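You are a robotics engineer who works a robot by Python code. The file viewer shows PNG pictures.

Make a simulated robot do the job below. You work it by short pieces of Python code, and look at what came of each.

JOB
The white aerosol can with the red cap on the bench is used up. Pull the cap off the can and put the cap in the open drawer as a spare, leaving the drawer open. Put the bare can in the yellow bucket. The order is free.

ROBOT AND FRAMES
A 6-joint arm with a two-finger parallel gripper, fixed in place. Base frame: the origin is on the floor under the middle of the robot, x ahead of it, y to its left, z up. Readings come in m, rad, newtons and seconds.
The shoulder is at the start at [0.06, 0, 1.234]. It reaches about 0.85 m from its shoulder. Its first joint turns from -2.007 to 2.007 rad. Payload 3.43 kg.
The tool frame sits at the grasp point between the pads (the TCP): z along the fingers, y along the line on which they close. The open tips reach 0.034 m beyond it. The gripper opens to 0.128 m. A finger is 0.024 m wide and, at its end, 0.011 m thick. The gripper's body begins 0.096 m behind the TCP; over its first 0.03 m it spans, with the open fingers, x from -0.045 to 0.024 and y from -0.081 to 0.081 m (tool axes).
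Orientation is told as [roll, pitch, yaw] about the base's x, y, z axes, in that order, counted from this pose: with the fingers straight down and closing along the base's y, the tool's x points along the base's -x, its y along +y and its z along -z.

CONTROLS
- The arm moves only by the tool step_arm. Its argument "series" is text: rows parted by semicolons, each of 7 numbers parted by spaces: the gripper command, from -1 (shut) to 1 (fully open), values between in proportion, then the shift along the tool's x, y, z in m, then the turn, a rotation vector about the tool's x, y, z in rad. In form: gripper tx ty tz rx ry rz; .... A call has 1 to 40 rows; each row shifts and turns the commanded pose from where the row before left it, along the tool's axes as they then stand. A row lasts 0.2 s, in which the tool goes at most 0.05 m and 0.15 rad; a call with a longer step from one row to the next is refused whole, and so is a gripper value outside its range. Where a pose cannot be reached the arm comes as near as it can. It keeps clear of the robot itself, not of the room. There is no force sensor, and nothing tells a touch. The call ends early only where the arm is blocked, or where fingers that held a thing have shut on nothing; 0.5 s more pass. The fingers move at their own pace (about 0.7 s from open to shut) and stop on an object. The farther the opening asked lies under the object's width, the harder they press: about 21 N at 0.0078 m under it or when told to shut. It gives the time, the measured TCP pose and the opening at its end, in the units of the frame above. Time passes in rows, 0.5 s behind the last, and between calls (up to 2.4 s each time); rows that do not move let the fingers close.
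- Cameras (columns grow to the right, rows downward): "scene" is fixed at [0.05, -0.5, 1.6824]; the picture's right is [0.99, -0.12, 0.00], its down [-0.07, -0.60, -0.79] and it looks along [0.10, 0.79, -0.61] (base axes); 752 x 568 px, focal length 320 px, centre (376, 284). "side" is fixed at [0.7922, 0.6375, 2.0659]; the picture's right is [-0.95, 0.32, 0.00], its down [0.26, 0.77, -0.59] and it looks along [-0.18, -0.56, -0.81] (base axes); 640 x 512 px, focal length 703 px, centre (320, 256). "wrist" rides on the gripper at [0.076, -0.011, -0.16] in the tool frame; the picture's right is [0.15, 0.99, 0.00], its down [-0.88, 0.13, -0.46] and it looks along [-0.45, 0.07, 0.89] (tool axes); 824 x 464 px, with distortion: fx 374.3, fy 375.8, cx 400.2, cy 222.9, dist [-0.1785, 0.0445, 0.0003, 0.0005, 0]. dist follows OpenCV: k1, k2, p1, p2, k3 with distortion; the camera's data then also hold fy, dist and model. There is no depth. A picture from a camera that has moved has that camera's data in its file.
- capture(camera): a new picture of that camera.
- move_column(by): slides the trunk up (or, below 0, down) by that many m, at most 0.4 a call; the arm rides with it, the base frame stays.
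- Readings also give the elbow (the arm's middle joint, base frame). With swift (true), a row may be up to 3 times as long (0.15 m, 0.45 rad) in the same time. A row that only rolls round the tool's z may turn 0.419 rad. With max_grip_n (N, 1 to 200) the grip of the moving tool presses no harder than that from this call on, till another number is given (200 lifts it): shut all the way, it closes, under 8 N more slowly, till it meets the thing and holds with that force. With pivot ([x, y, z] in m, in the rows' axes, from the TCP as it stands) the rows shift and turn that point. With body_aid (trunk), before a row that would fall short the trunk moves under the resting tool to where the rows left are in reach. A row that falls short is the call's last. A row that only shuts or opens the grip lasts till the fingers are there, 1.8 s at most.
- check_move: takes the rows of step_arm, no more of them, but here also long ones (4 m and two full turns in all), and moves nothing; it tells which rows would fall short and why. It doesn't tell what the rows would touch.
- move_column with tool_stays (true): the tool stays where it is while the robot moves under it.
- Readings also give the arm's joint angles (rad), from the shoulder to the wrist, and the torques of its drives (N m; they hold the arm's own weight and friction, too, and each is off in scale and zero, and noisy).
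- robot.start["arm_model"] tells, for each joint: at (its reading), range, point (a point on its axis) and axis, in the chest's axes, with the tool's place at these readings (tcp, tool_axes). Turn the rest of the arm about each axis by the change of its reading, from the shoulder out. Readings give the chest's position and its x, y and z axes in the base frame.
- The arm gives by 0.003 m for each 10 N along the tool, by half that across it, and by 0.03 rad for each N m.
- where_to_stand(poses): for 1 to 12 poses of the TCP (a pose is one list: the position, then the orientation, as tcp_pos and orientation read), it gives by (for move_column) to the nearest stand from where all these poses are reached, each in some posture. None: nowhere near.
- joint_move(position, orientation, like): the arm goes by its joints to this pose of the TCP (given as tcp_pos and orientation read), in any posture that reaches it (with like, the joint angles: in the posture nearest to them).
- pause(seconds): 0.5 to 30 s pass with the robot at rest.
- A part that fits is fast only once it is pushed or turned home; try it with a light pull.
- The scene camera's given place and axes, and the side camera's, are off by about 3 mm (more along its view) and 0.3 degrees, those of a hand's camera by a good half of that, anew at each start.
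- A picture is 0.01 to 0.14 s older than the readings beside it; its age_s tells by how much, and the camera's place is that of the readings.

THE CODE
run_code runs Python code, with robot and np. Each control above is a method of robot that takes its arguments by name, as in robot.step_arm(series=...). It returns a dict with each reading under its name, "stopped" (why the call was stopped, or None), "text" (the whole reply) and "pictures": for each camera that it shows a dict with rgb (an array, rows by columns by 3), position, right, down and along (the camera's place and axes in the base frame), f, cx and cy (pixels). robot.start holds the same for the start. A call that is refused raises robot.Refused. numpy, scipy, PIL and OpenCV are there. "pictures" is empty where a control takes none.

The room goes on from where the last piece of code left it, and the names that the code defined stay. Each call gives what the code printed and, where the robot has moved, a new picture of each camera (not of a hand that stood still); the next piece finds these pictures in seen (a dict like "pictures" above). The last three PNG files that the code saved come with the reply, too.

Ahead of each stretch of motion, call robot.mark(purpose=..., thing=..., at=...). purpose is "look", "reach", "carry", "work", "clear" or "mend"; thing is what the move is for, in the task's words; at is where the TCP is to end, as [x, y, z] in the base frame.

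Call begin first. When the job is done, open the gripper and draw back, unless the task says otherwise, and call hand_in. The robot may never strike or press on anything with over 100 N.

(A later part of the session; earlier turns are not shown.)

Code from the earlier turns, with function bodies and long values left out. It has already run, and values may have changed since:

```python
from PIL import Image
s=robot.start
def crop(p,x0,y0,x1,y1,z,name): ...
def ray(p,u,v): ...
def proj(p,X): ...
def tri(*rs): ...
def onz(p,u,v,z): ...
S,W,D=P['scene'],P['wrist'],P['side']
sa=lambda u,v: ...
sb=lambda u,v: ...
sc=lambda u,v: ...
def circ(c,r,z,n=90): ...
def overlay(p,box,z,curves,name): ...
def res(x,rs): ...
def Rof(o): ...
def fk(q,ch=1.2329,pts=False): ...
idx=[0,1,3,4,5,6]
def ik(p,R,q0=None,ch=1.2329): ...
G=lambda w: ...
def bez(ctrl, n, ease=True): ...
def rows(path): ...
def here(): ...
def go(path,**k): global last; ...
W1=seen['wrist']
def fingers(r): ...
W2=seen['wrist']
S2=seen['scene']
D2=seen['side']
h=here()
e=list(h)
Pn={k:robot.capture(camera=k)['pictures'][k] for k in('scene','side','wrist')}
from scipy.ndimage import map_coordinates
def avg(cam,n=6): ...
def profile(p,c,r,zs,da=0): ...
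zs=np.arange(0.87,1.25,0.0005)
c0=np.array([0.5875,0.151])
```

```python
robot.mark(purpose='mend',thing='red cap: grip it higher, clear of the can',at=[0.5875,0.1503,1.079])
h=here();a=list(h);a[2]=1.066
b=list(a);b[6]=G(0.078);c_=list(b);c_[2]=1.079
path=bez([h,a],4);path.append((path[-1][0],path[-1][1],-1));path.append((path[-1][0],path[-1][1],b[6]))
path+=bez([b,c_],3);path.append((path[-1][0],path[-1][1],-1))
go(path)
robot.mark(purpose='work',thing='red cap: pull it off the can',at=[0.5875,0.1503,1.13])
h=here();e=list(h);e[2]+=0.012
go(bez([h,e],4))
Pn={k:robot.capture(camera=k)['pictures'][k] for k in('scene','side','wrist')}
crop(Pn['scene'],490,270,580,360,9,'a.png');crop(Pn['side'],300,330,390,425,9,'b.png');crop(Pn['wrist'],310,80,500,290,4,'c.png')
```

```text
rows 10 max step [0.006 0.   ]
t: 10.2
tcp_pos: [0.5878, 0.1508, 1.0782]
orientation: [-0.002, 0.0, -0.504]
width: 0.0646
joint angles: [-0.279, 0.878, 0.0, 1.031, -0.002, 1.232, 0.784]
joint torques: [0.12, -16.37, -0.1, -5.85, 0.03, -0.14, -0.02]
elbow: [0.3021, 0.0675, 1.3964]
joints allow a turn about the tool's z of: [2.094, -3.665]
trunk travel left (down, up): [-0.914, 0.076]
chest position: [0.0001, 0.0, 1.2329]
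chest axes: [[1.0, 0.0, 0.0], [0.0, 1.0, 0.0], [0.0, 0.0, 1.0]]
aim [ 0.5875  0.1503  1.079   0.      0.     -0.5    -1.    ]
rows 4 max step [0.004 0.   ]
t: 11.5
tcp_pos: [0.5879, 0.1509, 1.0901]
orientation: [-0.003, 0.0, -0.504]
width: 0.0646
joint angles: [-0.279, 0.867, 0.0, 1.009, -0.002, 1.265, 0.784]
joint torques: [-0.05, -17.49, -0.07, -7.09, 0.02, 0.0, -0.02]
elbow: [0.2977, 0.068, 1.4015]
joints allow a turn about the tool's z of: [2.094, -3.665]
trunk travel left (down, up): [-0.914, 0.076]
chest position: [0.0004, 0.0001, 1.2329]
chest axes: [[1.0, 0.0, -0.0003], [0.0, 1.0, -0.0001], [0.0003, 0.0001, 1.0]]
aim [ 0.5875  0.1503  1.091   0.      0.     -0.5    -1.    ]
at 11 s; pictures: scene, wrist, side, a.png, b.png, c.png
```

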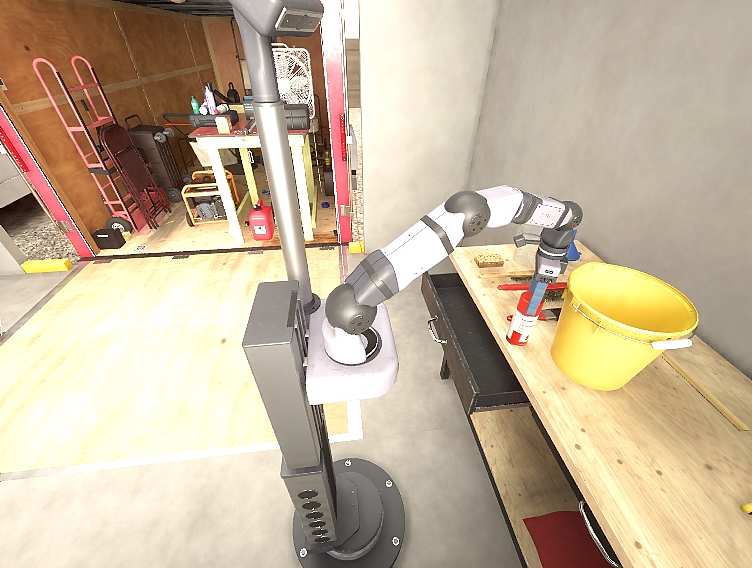

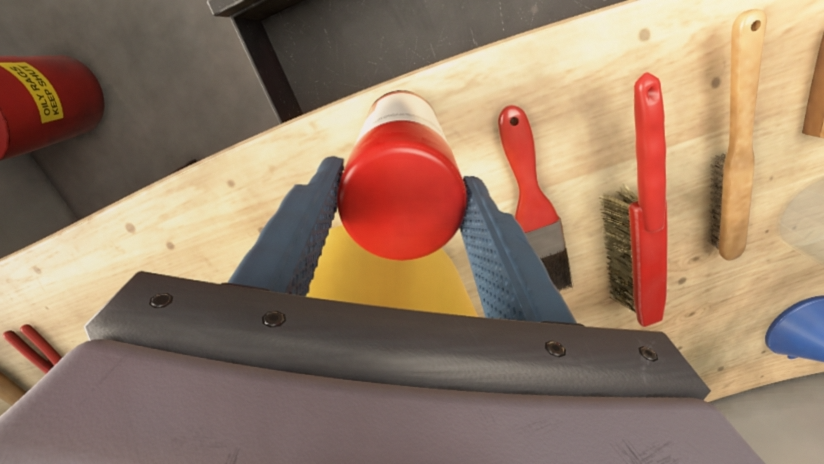

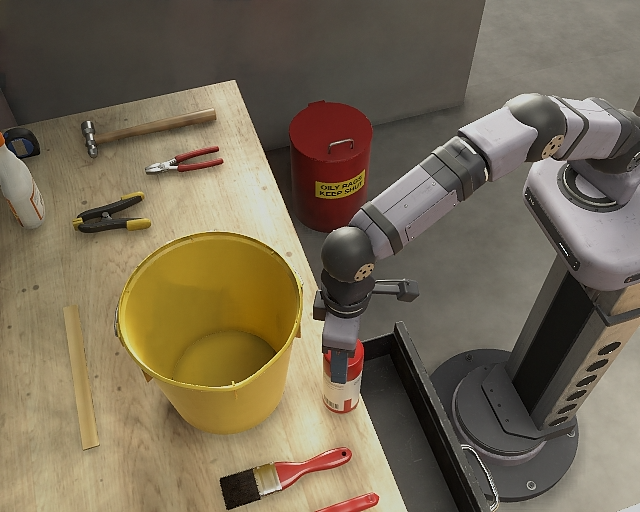

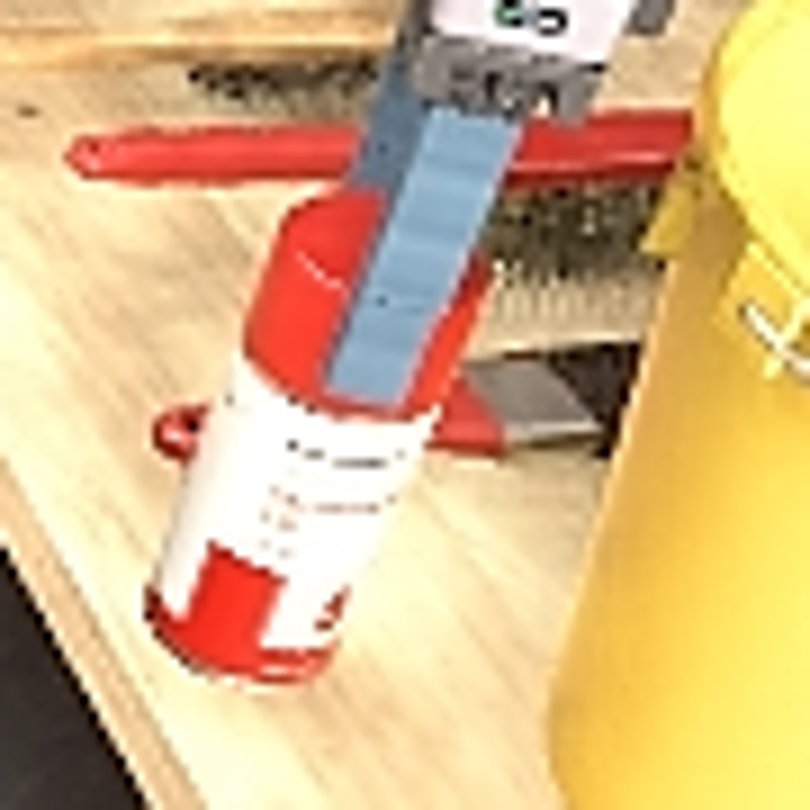

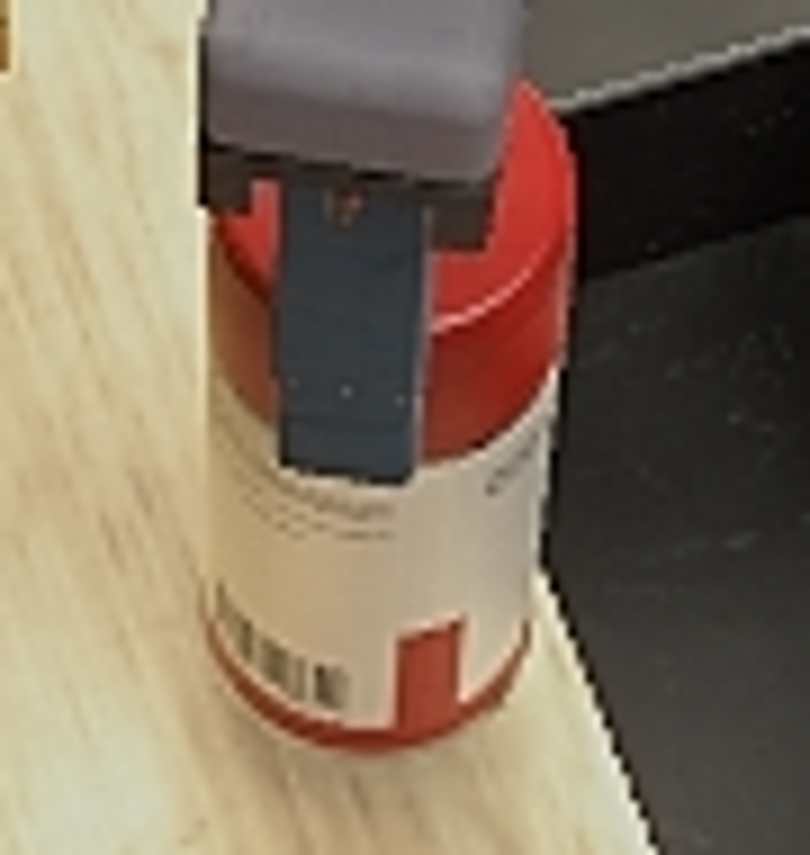

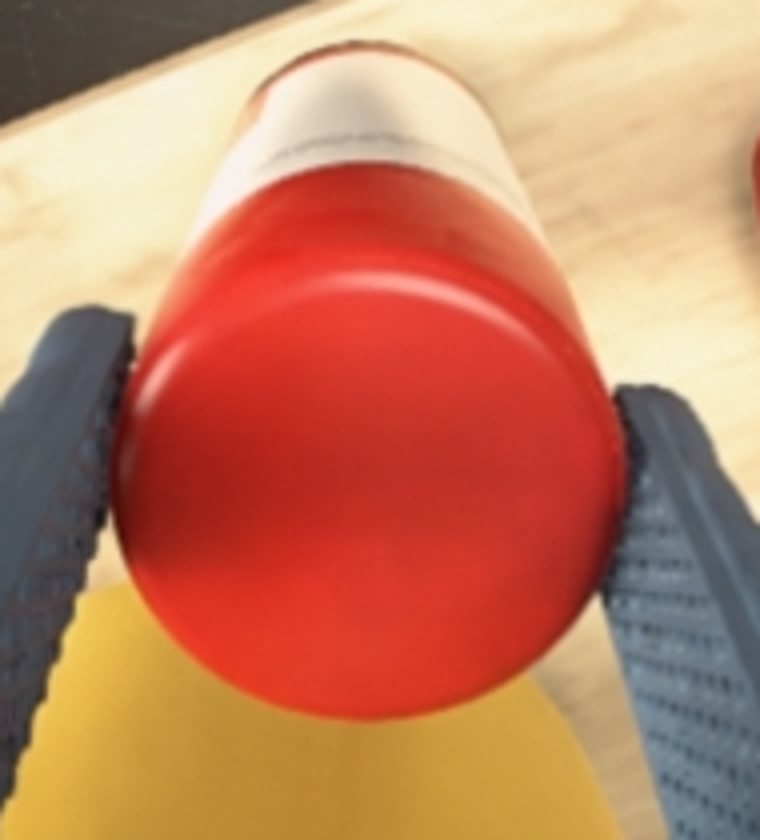

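```python
W4=seen['wrist']
r=robot.capture(camera='wrist');print(r.keys());print(r['text'])
def edge_pts(p,us,v0,v1):
    out=[]
    for u in us:
        col=p['rgb'][v0:v1,u,0].astype(float);k=np.argmax(col>185)
        if k>0: out.append((u+.5,v0+k-1+(185-col[k-1])/(col[k]-col[k-1])+.5))
    return out
for p in (W1,W2,W4):
    print([onz(p,u,v,0.87)[:2].tolist() for u,v in edge_pts(p,[320,350,440,480,540],0,140)])
crop(W4,180,0,380,140,6,'a.png');crop(W1,200,0,400,140,6,'b.png')
im=np.clip((D['rgb'][310:400,345:435]/255.)**0.5*400,0,255).astype(np.uint8);Image.fromarray(im).resize((900,900),Image.BICUBIC).save('c.png')
```

```text
dict_keys(['stopped', 'text', 'taken', 'pictures'])
taken
[[0.5488, 0.0726], [0.5486, 0.1089], [0.5487, 0.2119], [0.5486, 0.2565], [0.5487, 0.3237]]
[[0.5498, 0.0846], [0.5497, 0.1157], [0.5495, 0.204], [0.5495, 0.2421], [0.5497, 0.2995]]
[[0.5504, 0.0797], [0.5505, 0.1129], [0.5501, 0.2073], [0.5503, 0.2479], [0.5503, 0.3092]]
at 11 s; pictures: a.png, b.png, c.png
```

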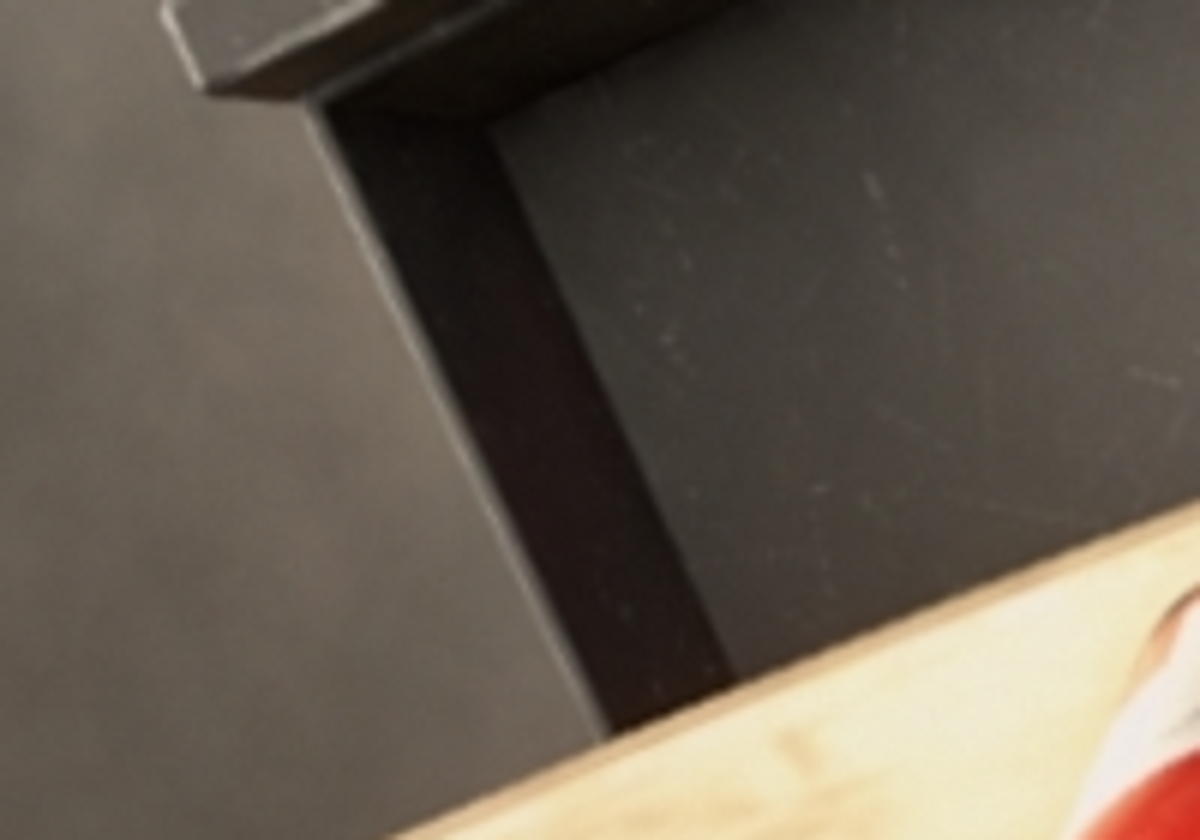

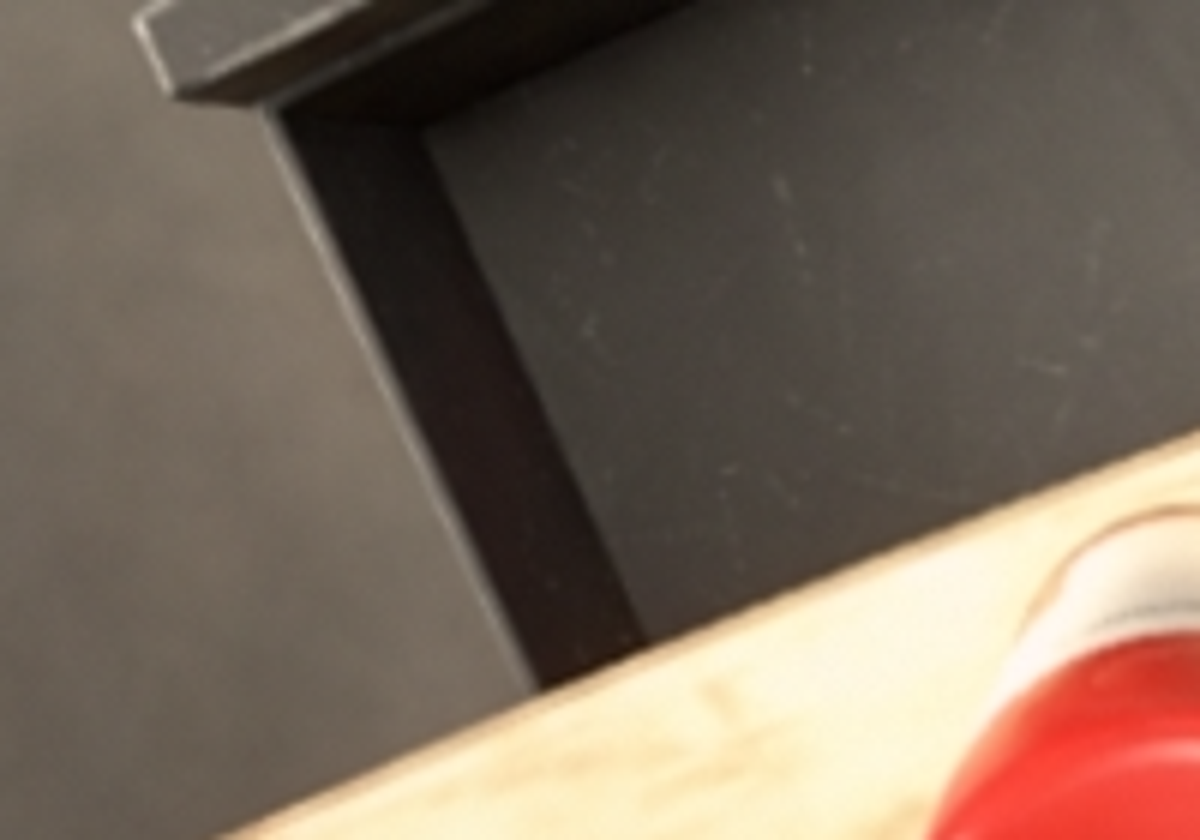

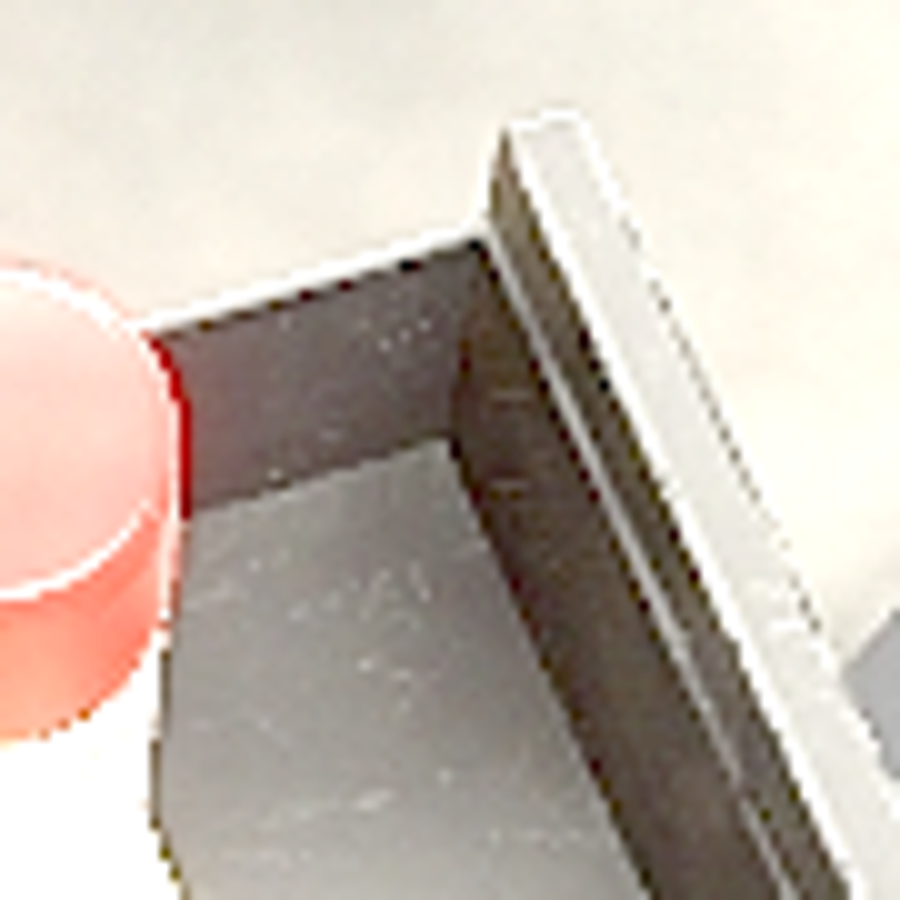

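```python
w4=lambda u,v:ray(W4,180+u/6,v/6);w1=lambda u,v:ray(W1,200+u/6,v/6);dd=lambda u,v:ray(D,345+u/10,310+v/10)
print('front inner top',tri(w4(205,90),w1(175,96),sc(320,107),sa(318,731)), tri(w4(205,90),w1(175,96),dd(505,125),sa(318,731)))
print('wall top',tri(w4(326,108),w1(276,110),sc(331,113)),tri(w4(326,108),w1(276,110),dd(481,238),sc(331,113)))
print('floor',tri(w4(487,124),w1(424,130),dd(445,440)))
def ony(r,y):o,d=r;return (o+d*(y-o[1])/d[1]).round(4)
for y in(0.024,0.027,0.03):print(y,[ony(r,y) for r in (w4(326,108),w4(487,124),w1(276,110),w1(424,130),dd(481,238),dd(445,440))])
crop(S,415,260,475,310,14,'a.png');crop(W,570,130,660,215,10,'b.png')
Y=-np.pi/2
path=bez([here(),[0.575,0.153,1.115,0,0,-0.65,-1],[0.495,0.17,1.115,0,0,-1.25,-1],[0.497,0.17,1.03,0,0,Y,-1],[0.505,0.17,0.975,0,0,Y,-1]],14)
print(robot.check_move(series=rows(path))['text'])
q=last['joint angles']
for p,R,g in path:
    q,e=ik(p,R,q);print(p.round(3),q.round(2))
```

```text
front inner top (array([0.4216, 0.0138, 0.8533]), [0.0011, 0.0005, 0.0015, 0.001]) (array([0.4221, 0.012 , 0.8542]), [0.001, 0.0018, 0.0046, 0.0022])
wall top (array([0.4285, 0.0219, 0.8305]), [0.0009, 0.0014, 0.0013]) (array([0.4294, 0.0211, 0.8308]), [0.0015, 0.0025, 0.0035, 0.0003])
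floor (array([0.4322, 0.0252, 0.756 ]), [0.0012, 0.0022, 0.0033])
0.024 [array([0.4299, 0.024 , 0.8342]), array([0.4302, 0.024 , 0.7509]), array([0.4282, 0.024 , 0.8356]), array([0.429 , 0.024 , 0.7474]), array([0.435 , 0.024 , 0.8417]), array([0.4354, 0.024 , 0.7571])]
0.027 [array([0.4316, 0.027 , 0.8423]), array([0.4319, 0.027 , 0.7606]), array([0.4299, 0.027 , 0.8444]), array([0.4308, 0.027 , 0.758 ]), array([0.4367, 0.027 , 0.8477]), array([0.4371, 0.027 , 0.7635])]
0.03 [array([0.4333, 0.03  , 0.8503]), array([0.4336, 0.03  , 0.7703]), array([0.4317, 0.03  , 0.8532]), array([0.4325, 0.03  , 0.7685]), array([0.4384, 0.03  , 0.8537]), array([0.4389, 0.03  , 0.7699])]
rows 14 max step [0.026 0.125]
every row is in reach
[0.584 0.151 1.096] [-0.28  0.85  0.    1.02  0.    1.27  0.82]
[0.578 0.152 1.102] [-0.29  0.82  0.    1.05  0.    1.27  0.88]
[0.569 0.154 1.108] [-0.29  0.78  0.    1.11  0.    1.26  0.97]
[0.557 0.157 1.113] [-0.31  0.73  0.    1.18  0.    1.23  1.08]
[0.543 0.16  1.115] [-0.32  0.68  0.    1.26  0.    1.2   1.21]
[0.528 0.163 1.115] [-0.34  0.63  0.    1.35  0.    1.17  1.34]
[0.513 0.166 1.11 ] [-0.35  0.59  0.    1.43 -0.    1.13  1.48]
[0.502 0.169 1.1  ] [-0.36  0.57  0.    1.49 -0.    1.08  1.62]
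[0.496 0.17  1.082] [-0.37  0.58  0.    1.54 -0.    1.02  1.74]
[0.497 0.17  1.058] [-0.37  0.62  0.    1.57 -0.    0.96  1.83]
[0.498 0.17  1.031] [-0.37  0.67  0.    1.58 -0.    0.9   1.89]
[0.501 0.17  1.006] [-0.37  0.72  0.    1.57 -0.    0.84  1.92]
[0.503 0.17  0.987] [-0.37  0.77  0.    1.56 -0.    0.81  1.93]
[0.505 0.17  0.975] [-0.36  0.8   0.    1.56 -0.    0.79  1.94]
at 11 s; pictures: scene, wrist, side, a.png, b.png
```

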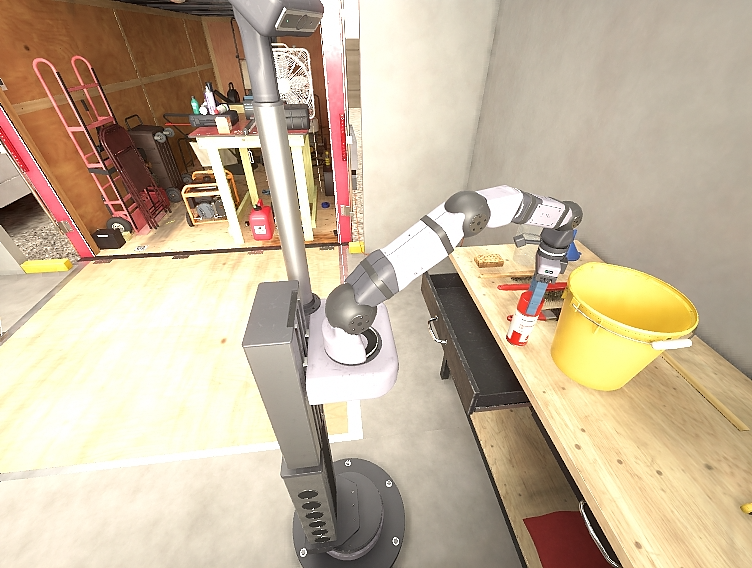

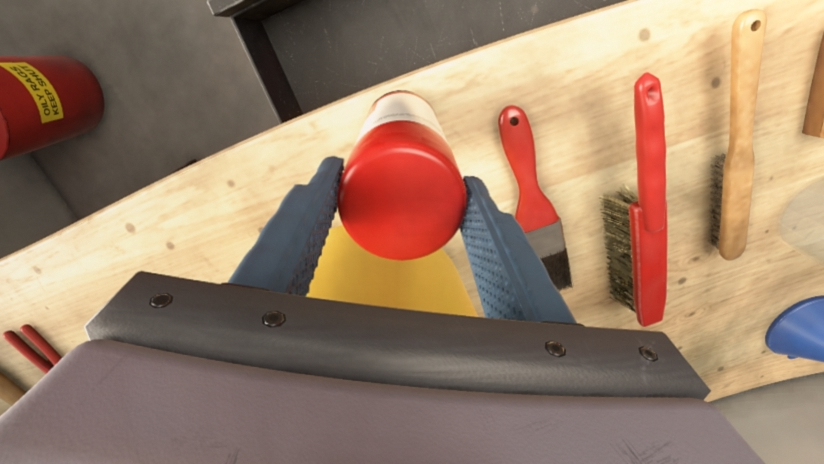

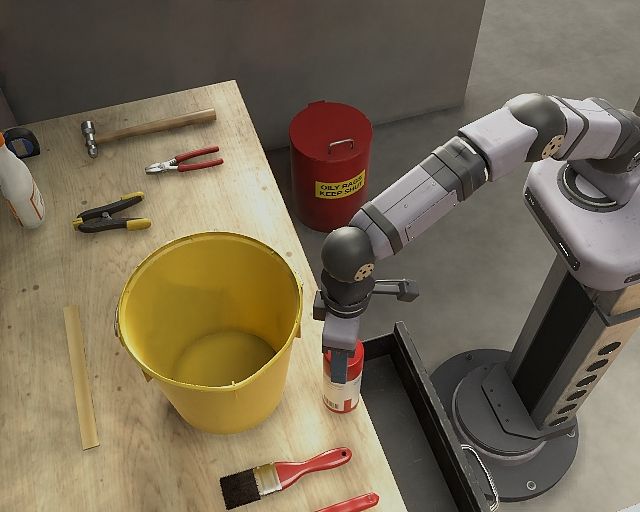

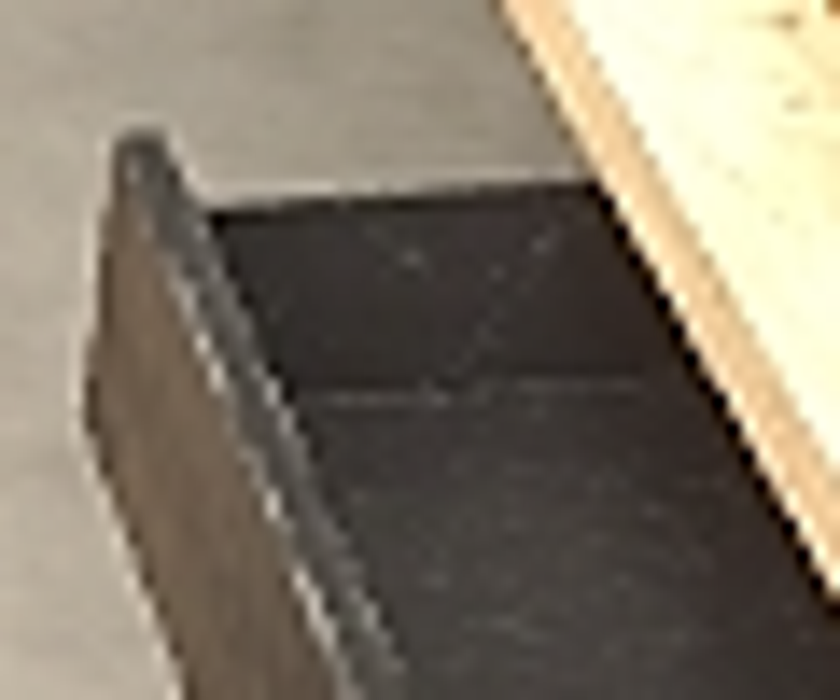

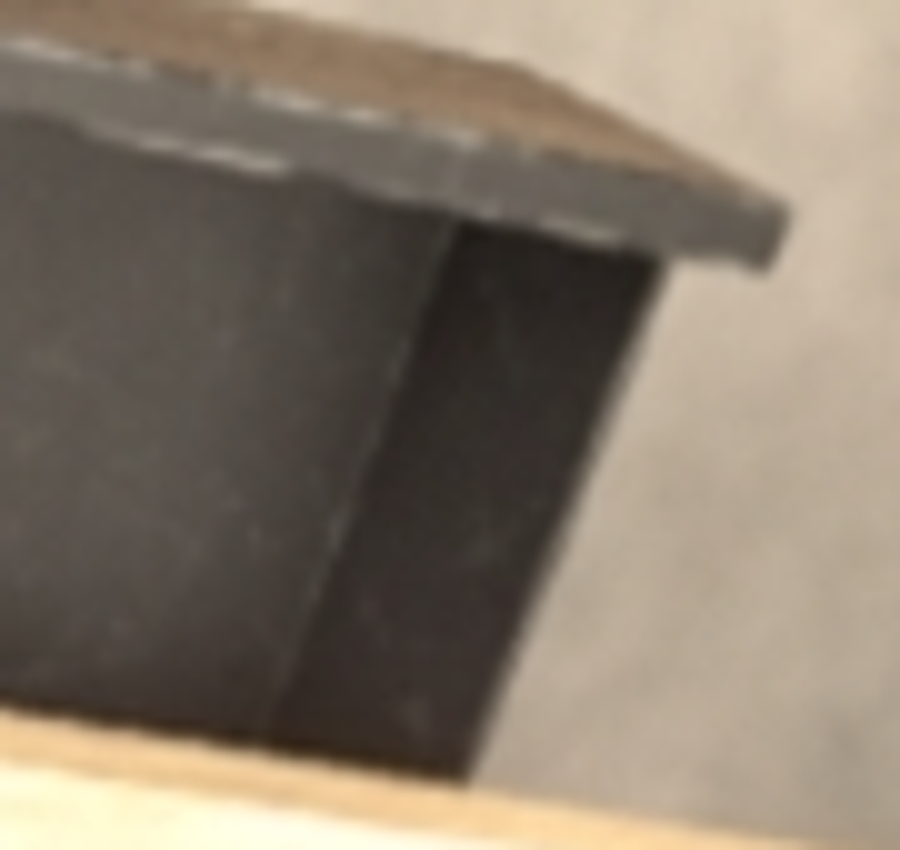

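```python
robot.mark(purpose='carry',thing='aerosol can: to the bench edge to brace it',at=[0.509,0.17,0.952])
path=bez([here(),[0.575,0.153,1.112,0,0,-0.65,-1],[0.497,0.17,1.112,0,0,-1.25,-1],[0.499,0.17,1.02,0,0,Y,-1],[0.509,0.17,0.952,0,0,Y,-1]],16)
ck=robot.check_move(series=rows(path))['text'];print(ck)
if 'every row' in ck: go(path)
def snap():
    global Pn
    Pn={k:robot.capture(camera=k)['pictures'][k] for k in('scene','side','wrist')}
    for k,nm,hw,z in(('scene','a.png',50,9),('side','b.png',60,7)):
        u,v=proj(Pn[k],np.array(last['tcp_pos'])-[0,0,0.06])[0].astype(int);crop(Pn[k],u-hw,v-hw,u+hw,v+hw,z,nm)
    crop(Pn['wrist'],280,60,520,290,4,'c.png')
snap()
```

```text
rows 16 max step [0.026 0.114]
every row is in reach
rows 16 max step [0.026 0.114]
t: 15.2
tcp_pos: [0.5083, 0.1695, 0.9516]
orientation: [-0.006, -0.002, -1.567]
width: 0.0646
joint angles: [-0.363, 0.864, 0.0, 1.529, 0.0, 0.756, 1.93]
joint torques: [0.2, -16.18, -0.01, -5.5, 0.03, -0.09, -0.03]
elbow: [0.2919, 0.0893, 1.3995]
joints allow a turn about the tool's z of: [1.047, -4.887]
trunk travel left (down, up): [-0.914, 0.076]
chest position: [0.0004, 0.0001, 1.2329]
chest axes: [[1.0, 0.0, -0.0003], [0.0, 1.0, -0.0001], [0.0003, 0.0001, 1.0]]
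aim [ 0.509   0.17    0.952   0.      0.     -1.5708 -1.    ]
at 15 s; pictures: scene, wrist, side, a.png, b.png, c.png
```

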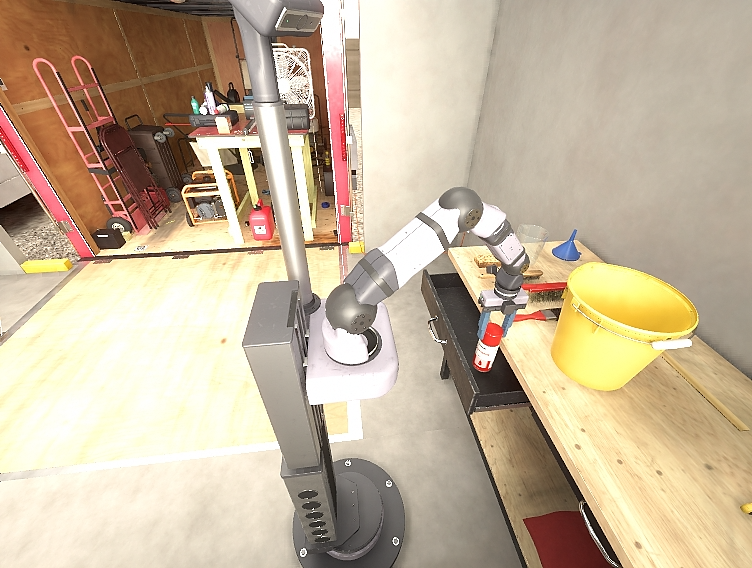

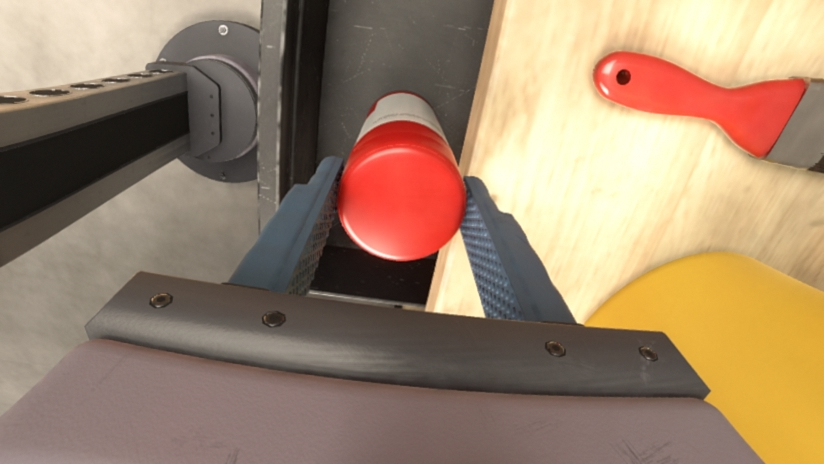

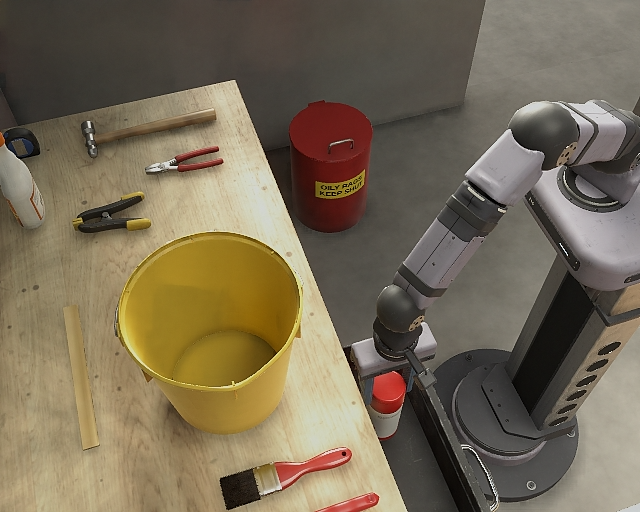

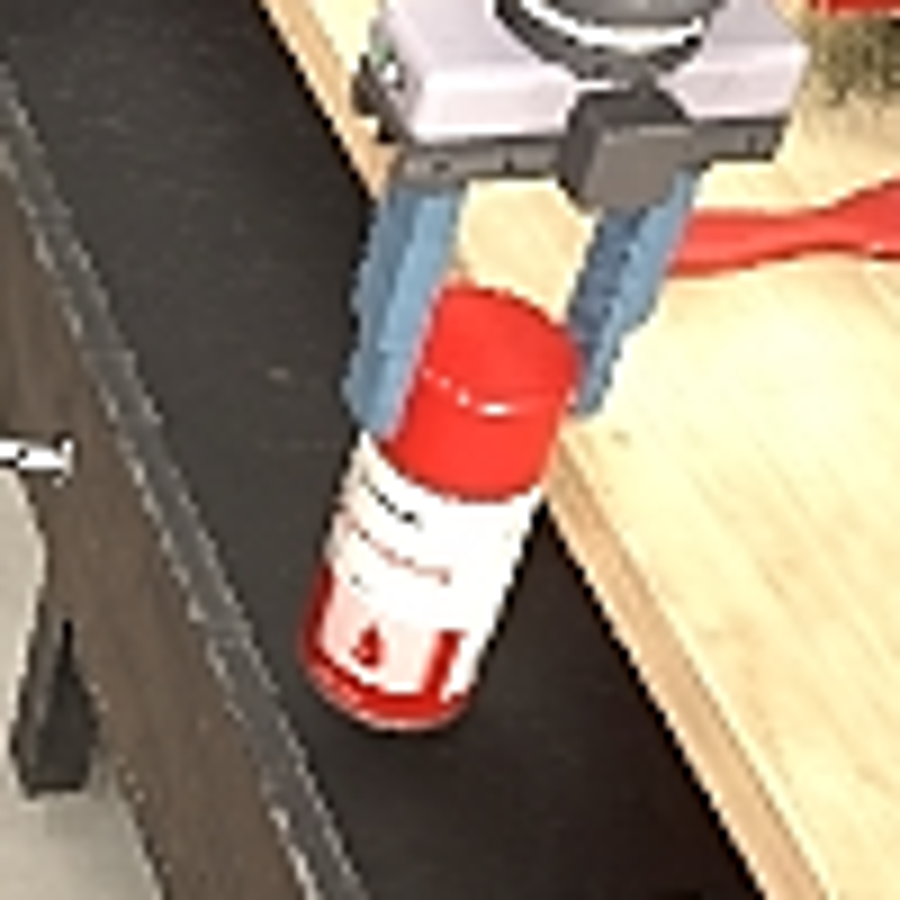

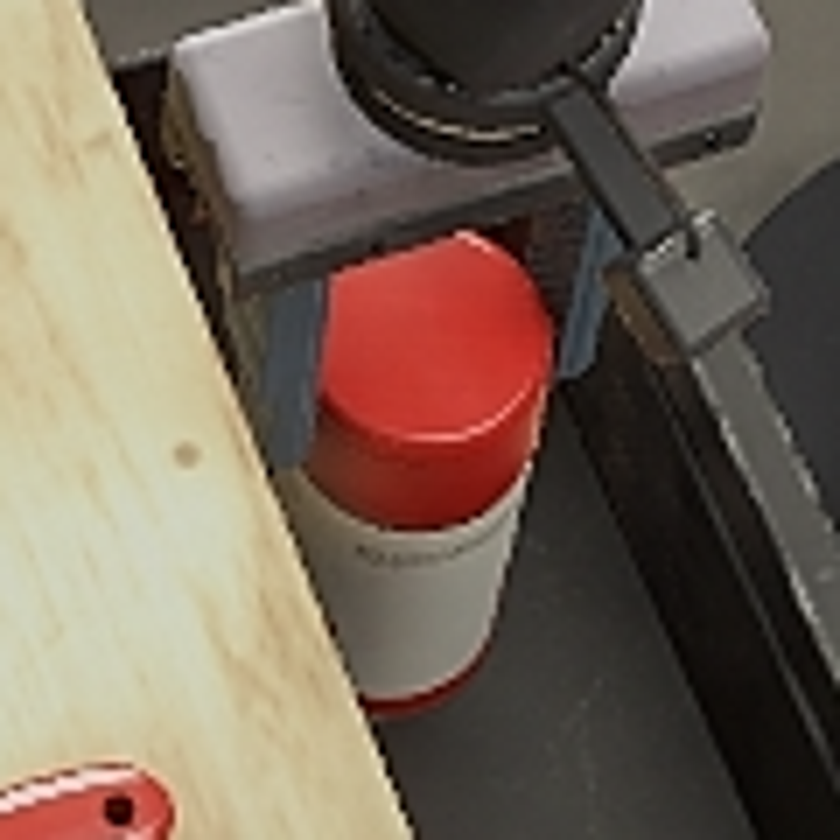

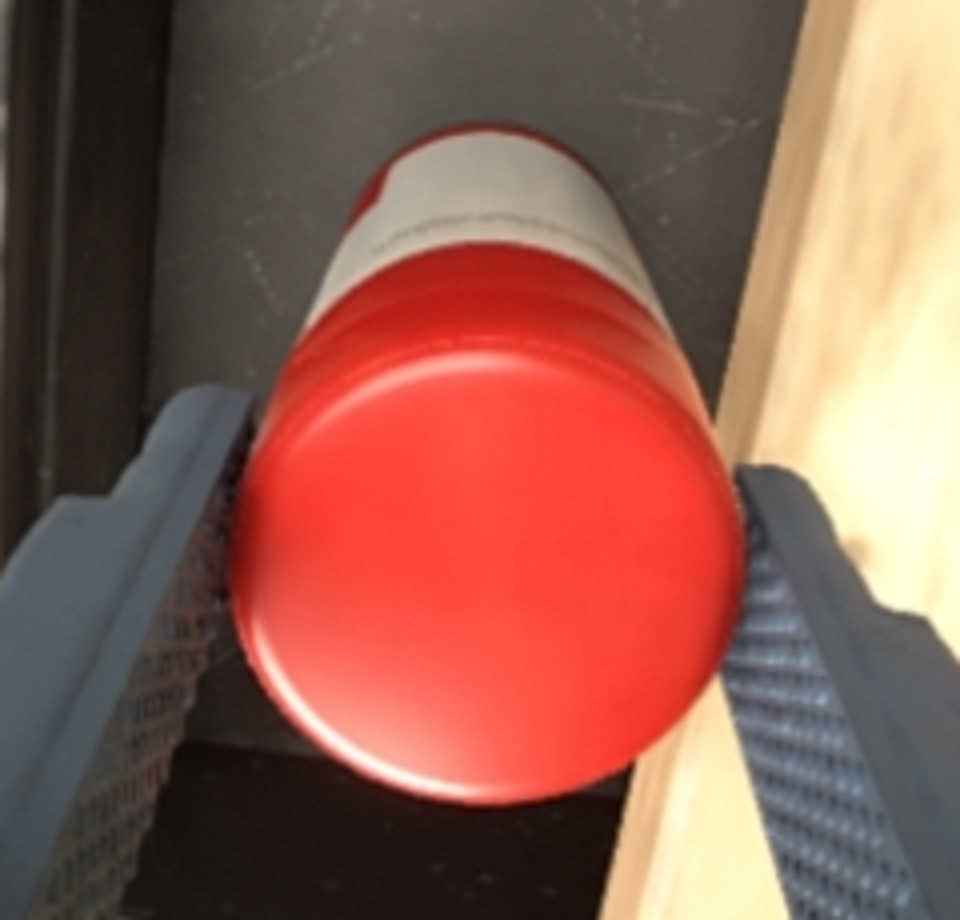

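```python
W5=Pn['wrist'];base=last
print('top edge',[onz(W5,280+u/4,60+v/4,0.9) for u,v in[(855,0),(755,440),(657,915)]])
def onx(r,x):o,d=r;return (o+d*(x-o[0])/d[0]).round(4)
print('low edge',[onx(ray(W5,280+u/4,60+v/4),0.55) for u,v in[(806,0),(716,420),(600,915)]])
def force(r,b,pc):
    q=r['joint angles'];ch=r['chest position'][2];p,R=fk(q,ch);l=R.T@(np.array(pc)-p);J=[]
    for i in idx:
        q2=np.array(q,float);q2[i]+=1e-5;p2,R2=fk(q2,ch);J.append((p2+R2@l-(p+R@l))/1e-5)
    J=np.array(J);dt=(np.array(r['joint torques'])-b['joint torques'])[idx];w=1/np.array([.2,.6,.35,.05,.1,.05])
    return np.linalg.lstsq(J*w[:,None],-dt*w,rcond=None)[0].round(1),dt.round(2)
robot.mark(purpose='work',thing='aerosol can: brace it on the bench edge and pull the cap off',at=[0.52,0.17,1.01])
h=here();e=list(h);e[0]=0.5205
go(bez([h,e],4));print('force on can',force(last,base,[0.55,0.17,0.9]));snap()
```

```text
top edge [array([0.5488, 0.2439, 0.9   ]), array([0.5488, 0.1805, 0.9   ]), array([0.5519, 0.0932, 0.9   ])]
low edge [array([0.55  , 0.242 , 0.8622]), array([0.55  , 0.1713, 0.8629]), array([0.55  , 0.063 , 0.8608])]
rows 4 max step [0.004 0.   ]
t: 16.4
tcp_pos: [0.5161, 0.1704, 0.9515]
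orientation: [-0.016, 0.001, -1.568]
width: 0.0646
joint angles: [-0.353, 0.892, 0.0, 1.47, 0.01, 0.792, 1.913]
joint torques: [1.5, -18.69, -0.03, -8.51, -0.46, -2.03, -0.02]
elbow: [0.2977, 0.0896, 1.3945]
joints allow a turn about the tool's z of: [1.047, -4.887]
trunk travel left (down, up): [-0.914, 0.076]
chest position: [-0.0004, 0.0002, 1.2345]
chest axes: [[1.0, 0.0, 0.0008], [0.0, 1.0, 0.0], [-0.0008, 0.0, 1.0]]
aim [ 0.5205  0.17    0.952   0.      0.     -1.5708 -1.    ]
force on can (array([-6.7,  0.1, -0.3]), array([ 1.3 , -2.51, -3.01, -0.49, -1.94,  0.01]))
at 16 s; pictures: scene, wrist, side, a.png, b.png, c.png
```

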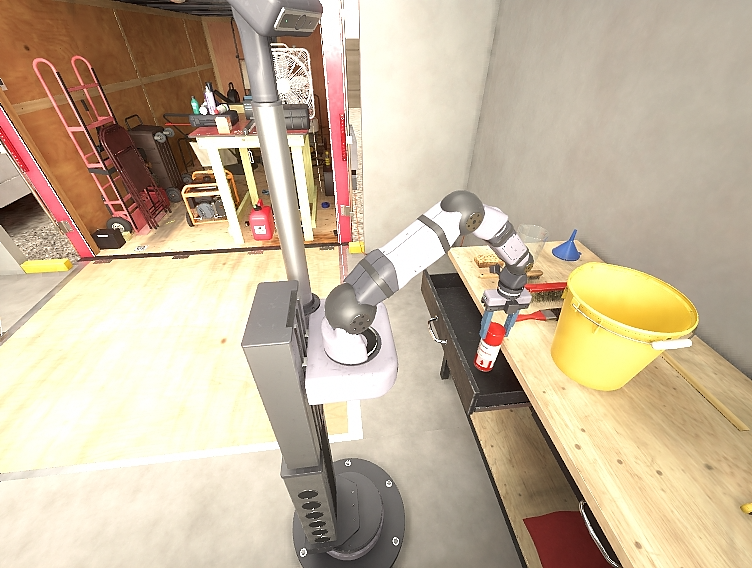

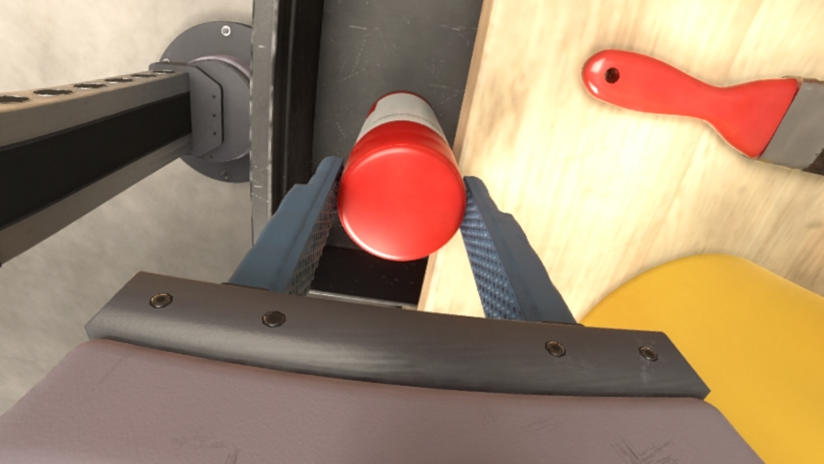

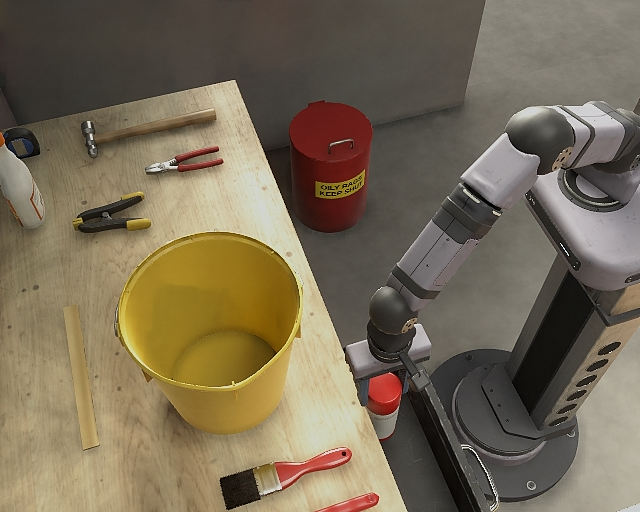

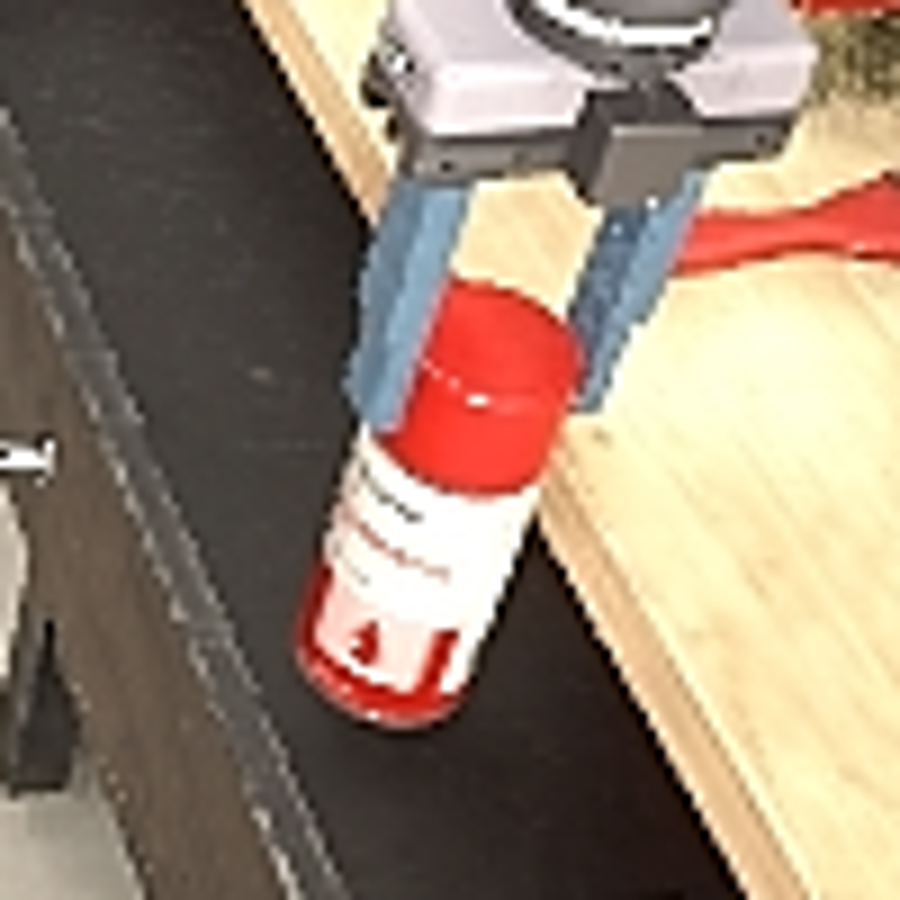

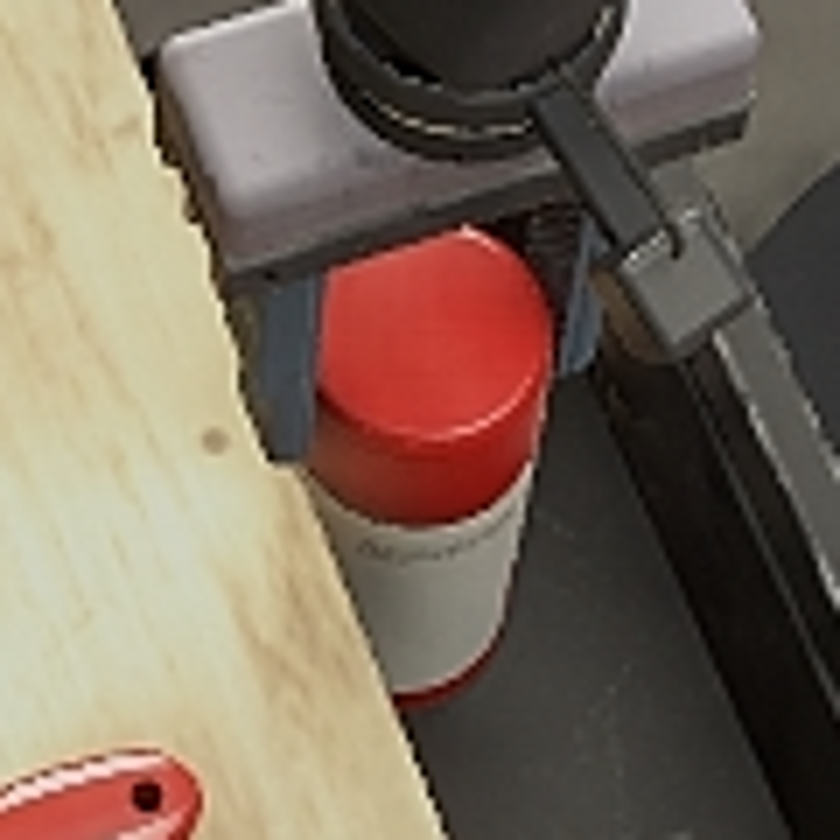

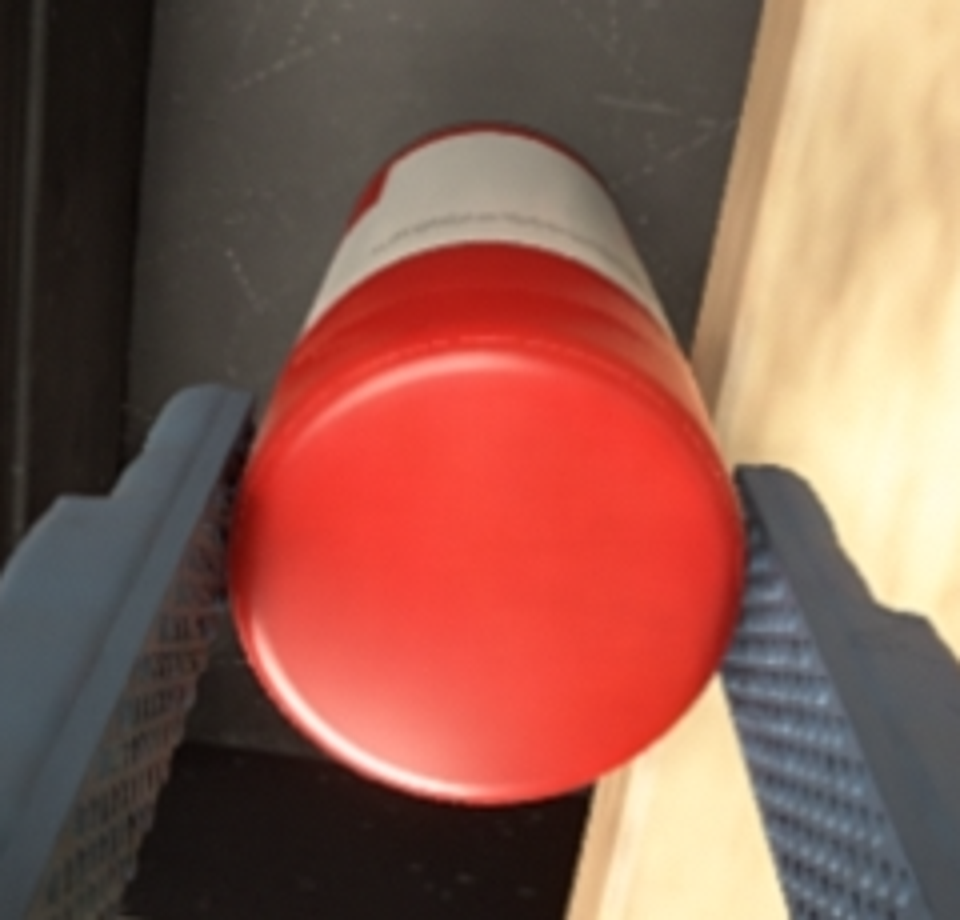

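```python
h=here();a=list(h);a[0]+=0.006;e=list(a);e[2]+=0.008
go(bez([h,a,e],6));print('force on can',force(last,base,[0.55,0.17,0.9]));snap()
```

```text
rows 6 max step [0.003 0.   ]
t: 17.8
tcp_pos: [0.527, 0.1702, 0.9594]
orientation: [0.004, 0.003, -1.567]
width: 0.0646
joint angles: [-0.349, 0.887, 0.0, 1.443, 0.003, 0.806, 1.913]
joint torques: [0.33, -15.47, -0.16, -5.39, 0.02, -0.04, -0.05]
elbow: [0.2955, 0.0866, 1.3938]
joints allow a turn about the tool's z of: [1.047, -4.887]
trunk travel left (down, up): [-0.914, 0.076]
chest position: [0.0011, 0.0009, 1.2339]
chest axes: [[1.0, 0.0, -0.0001], [0.0, 1.0, -0.0001], [0.0001, 0.0001, 1.0]]
aim [ 0.5265  0.17    0.96    0.      0.     -1.5708 -1.    ]
force on can (array([-0. ,  0.1,  0.9]), array([ 0.13,  0.71,  0.11, -0.01,  0.05, -0.02]))
at 18 s; pictures: scene, wrist, side, a.png, b.png, c.png
```

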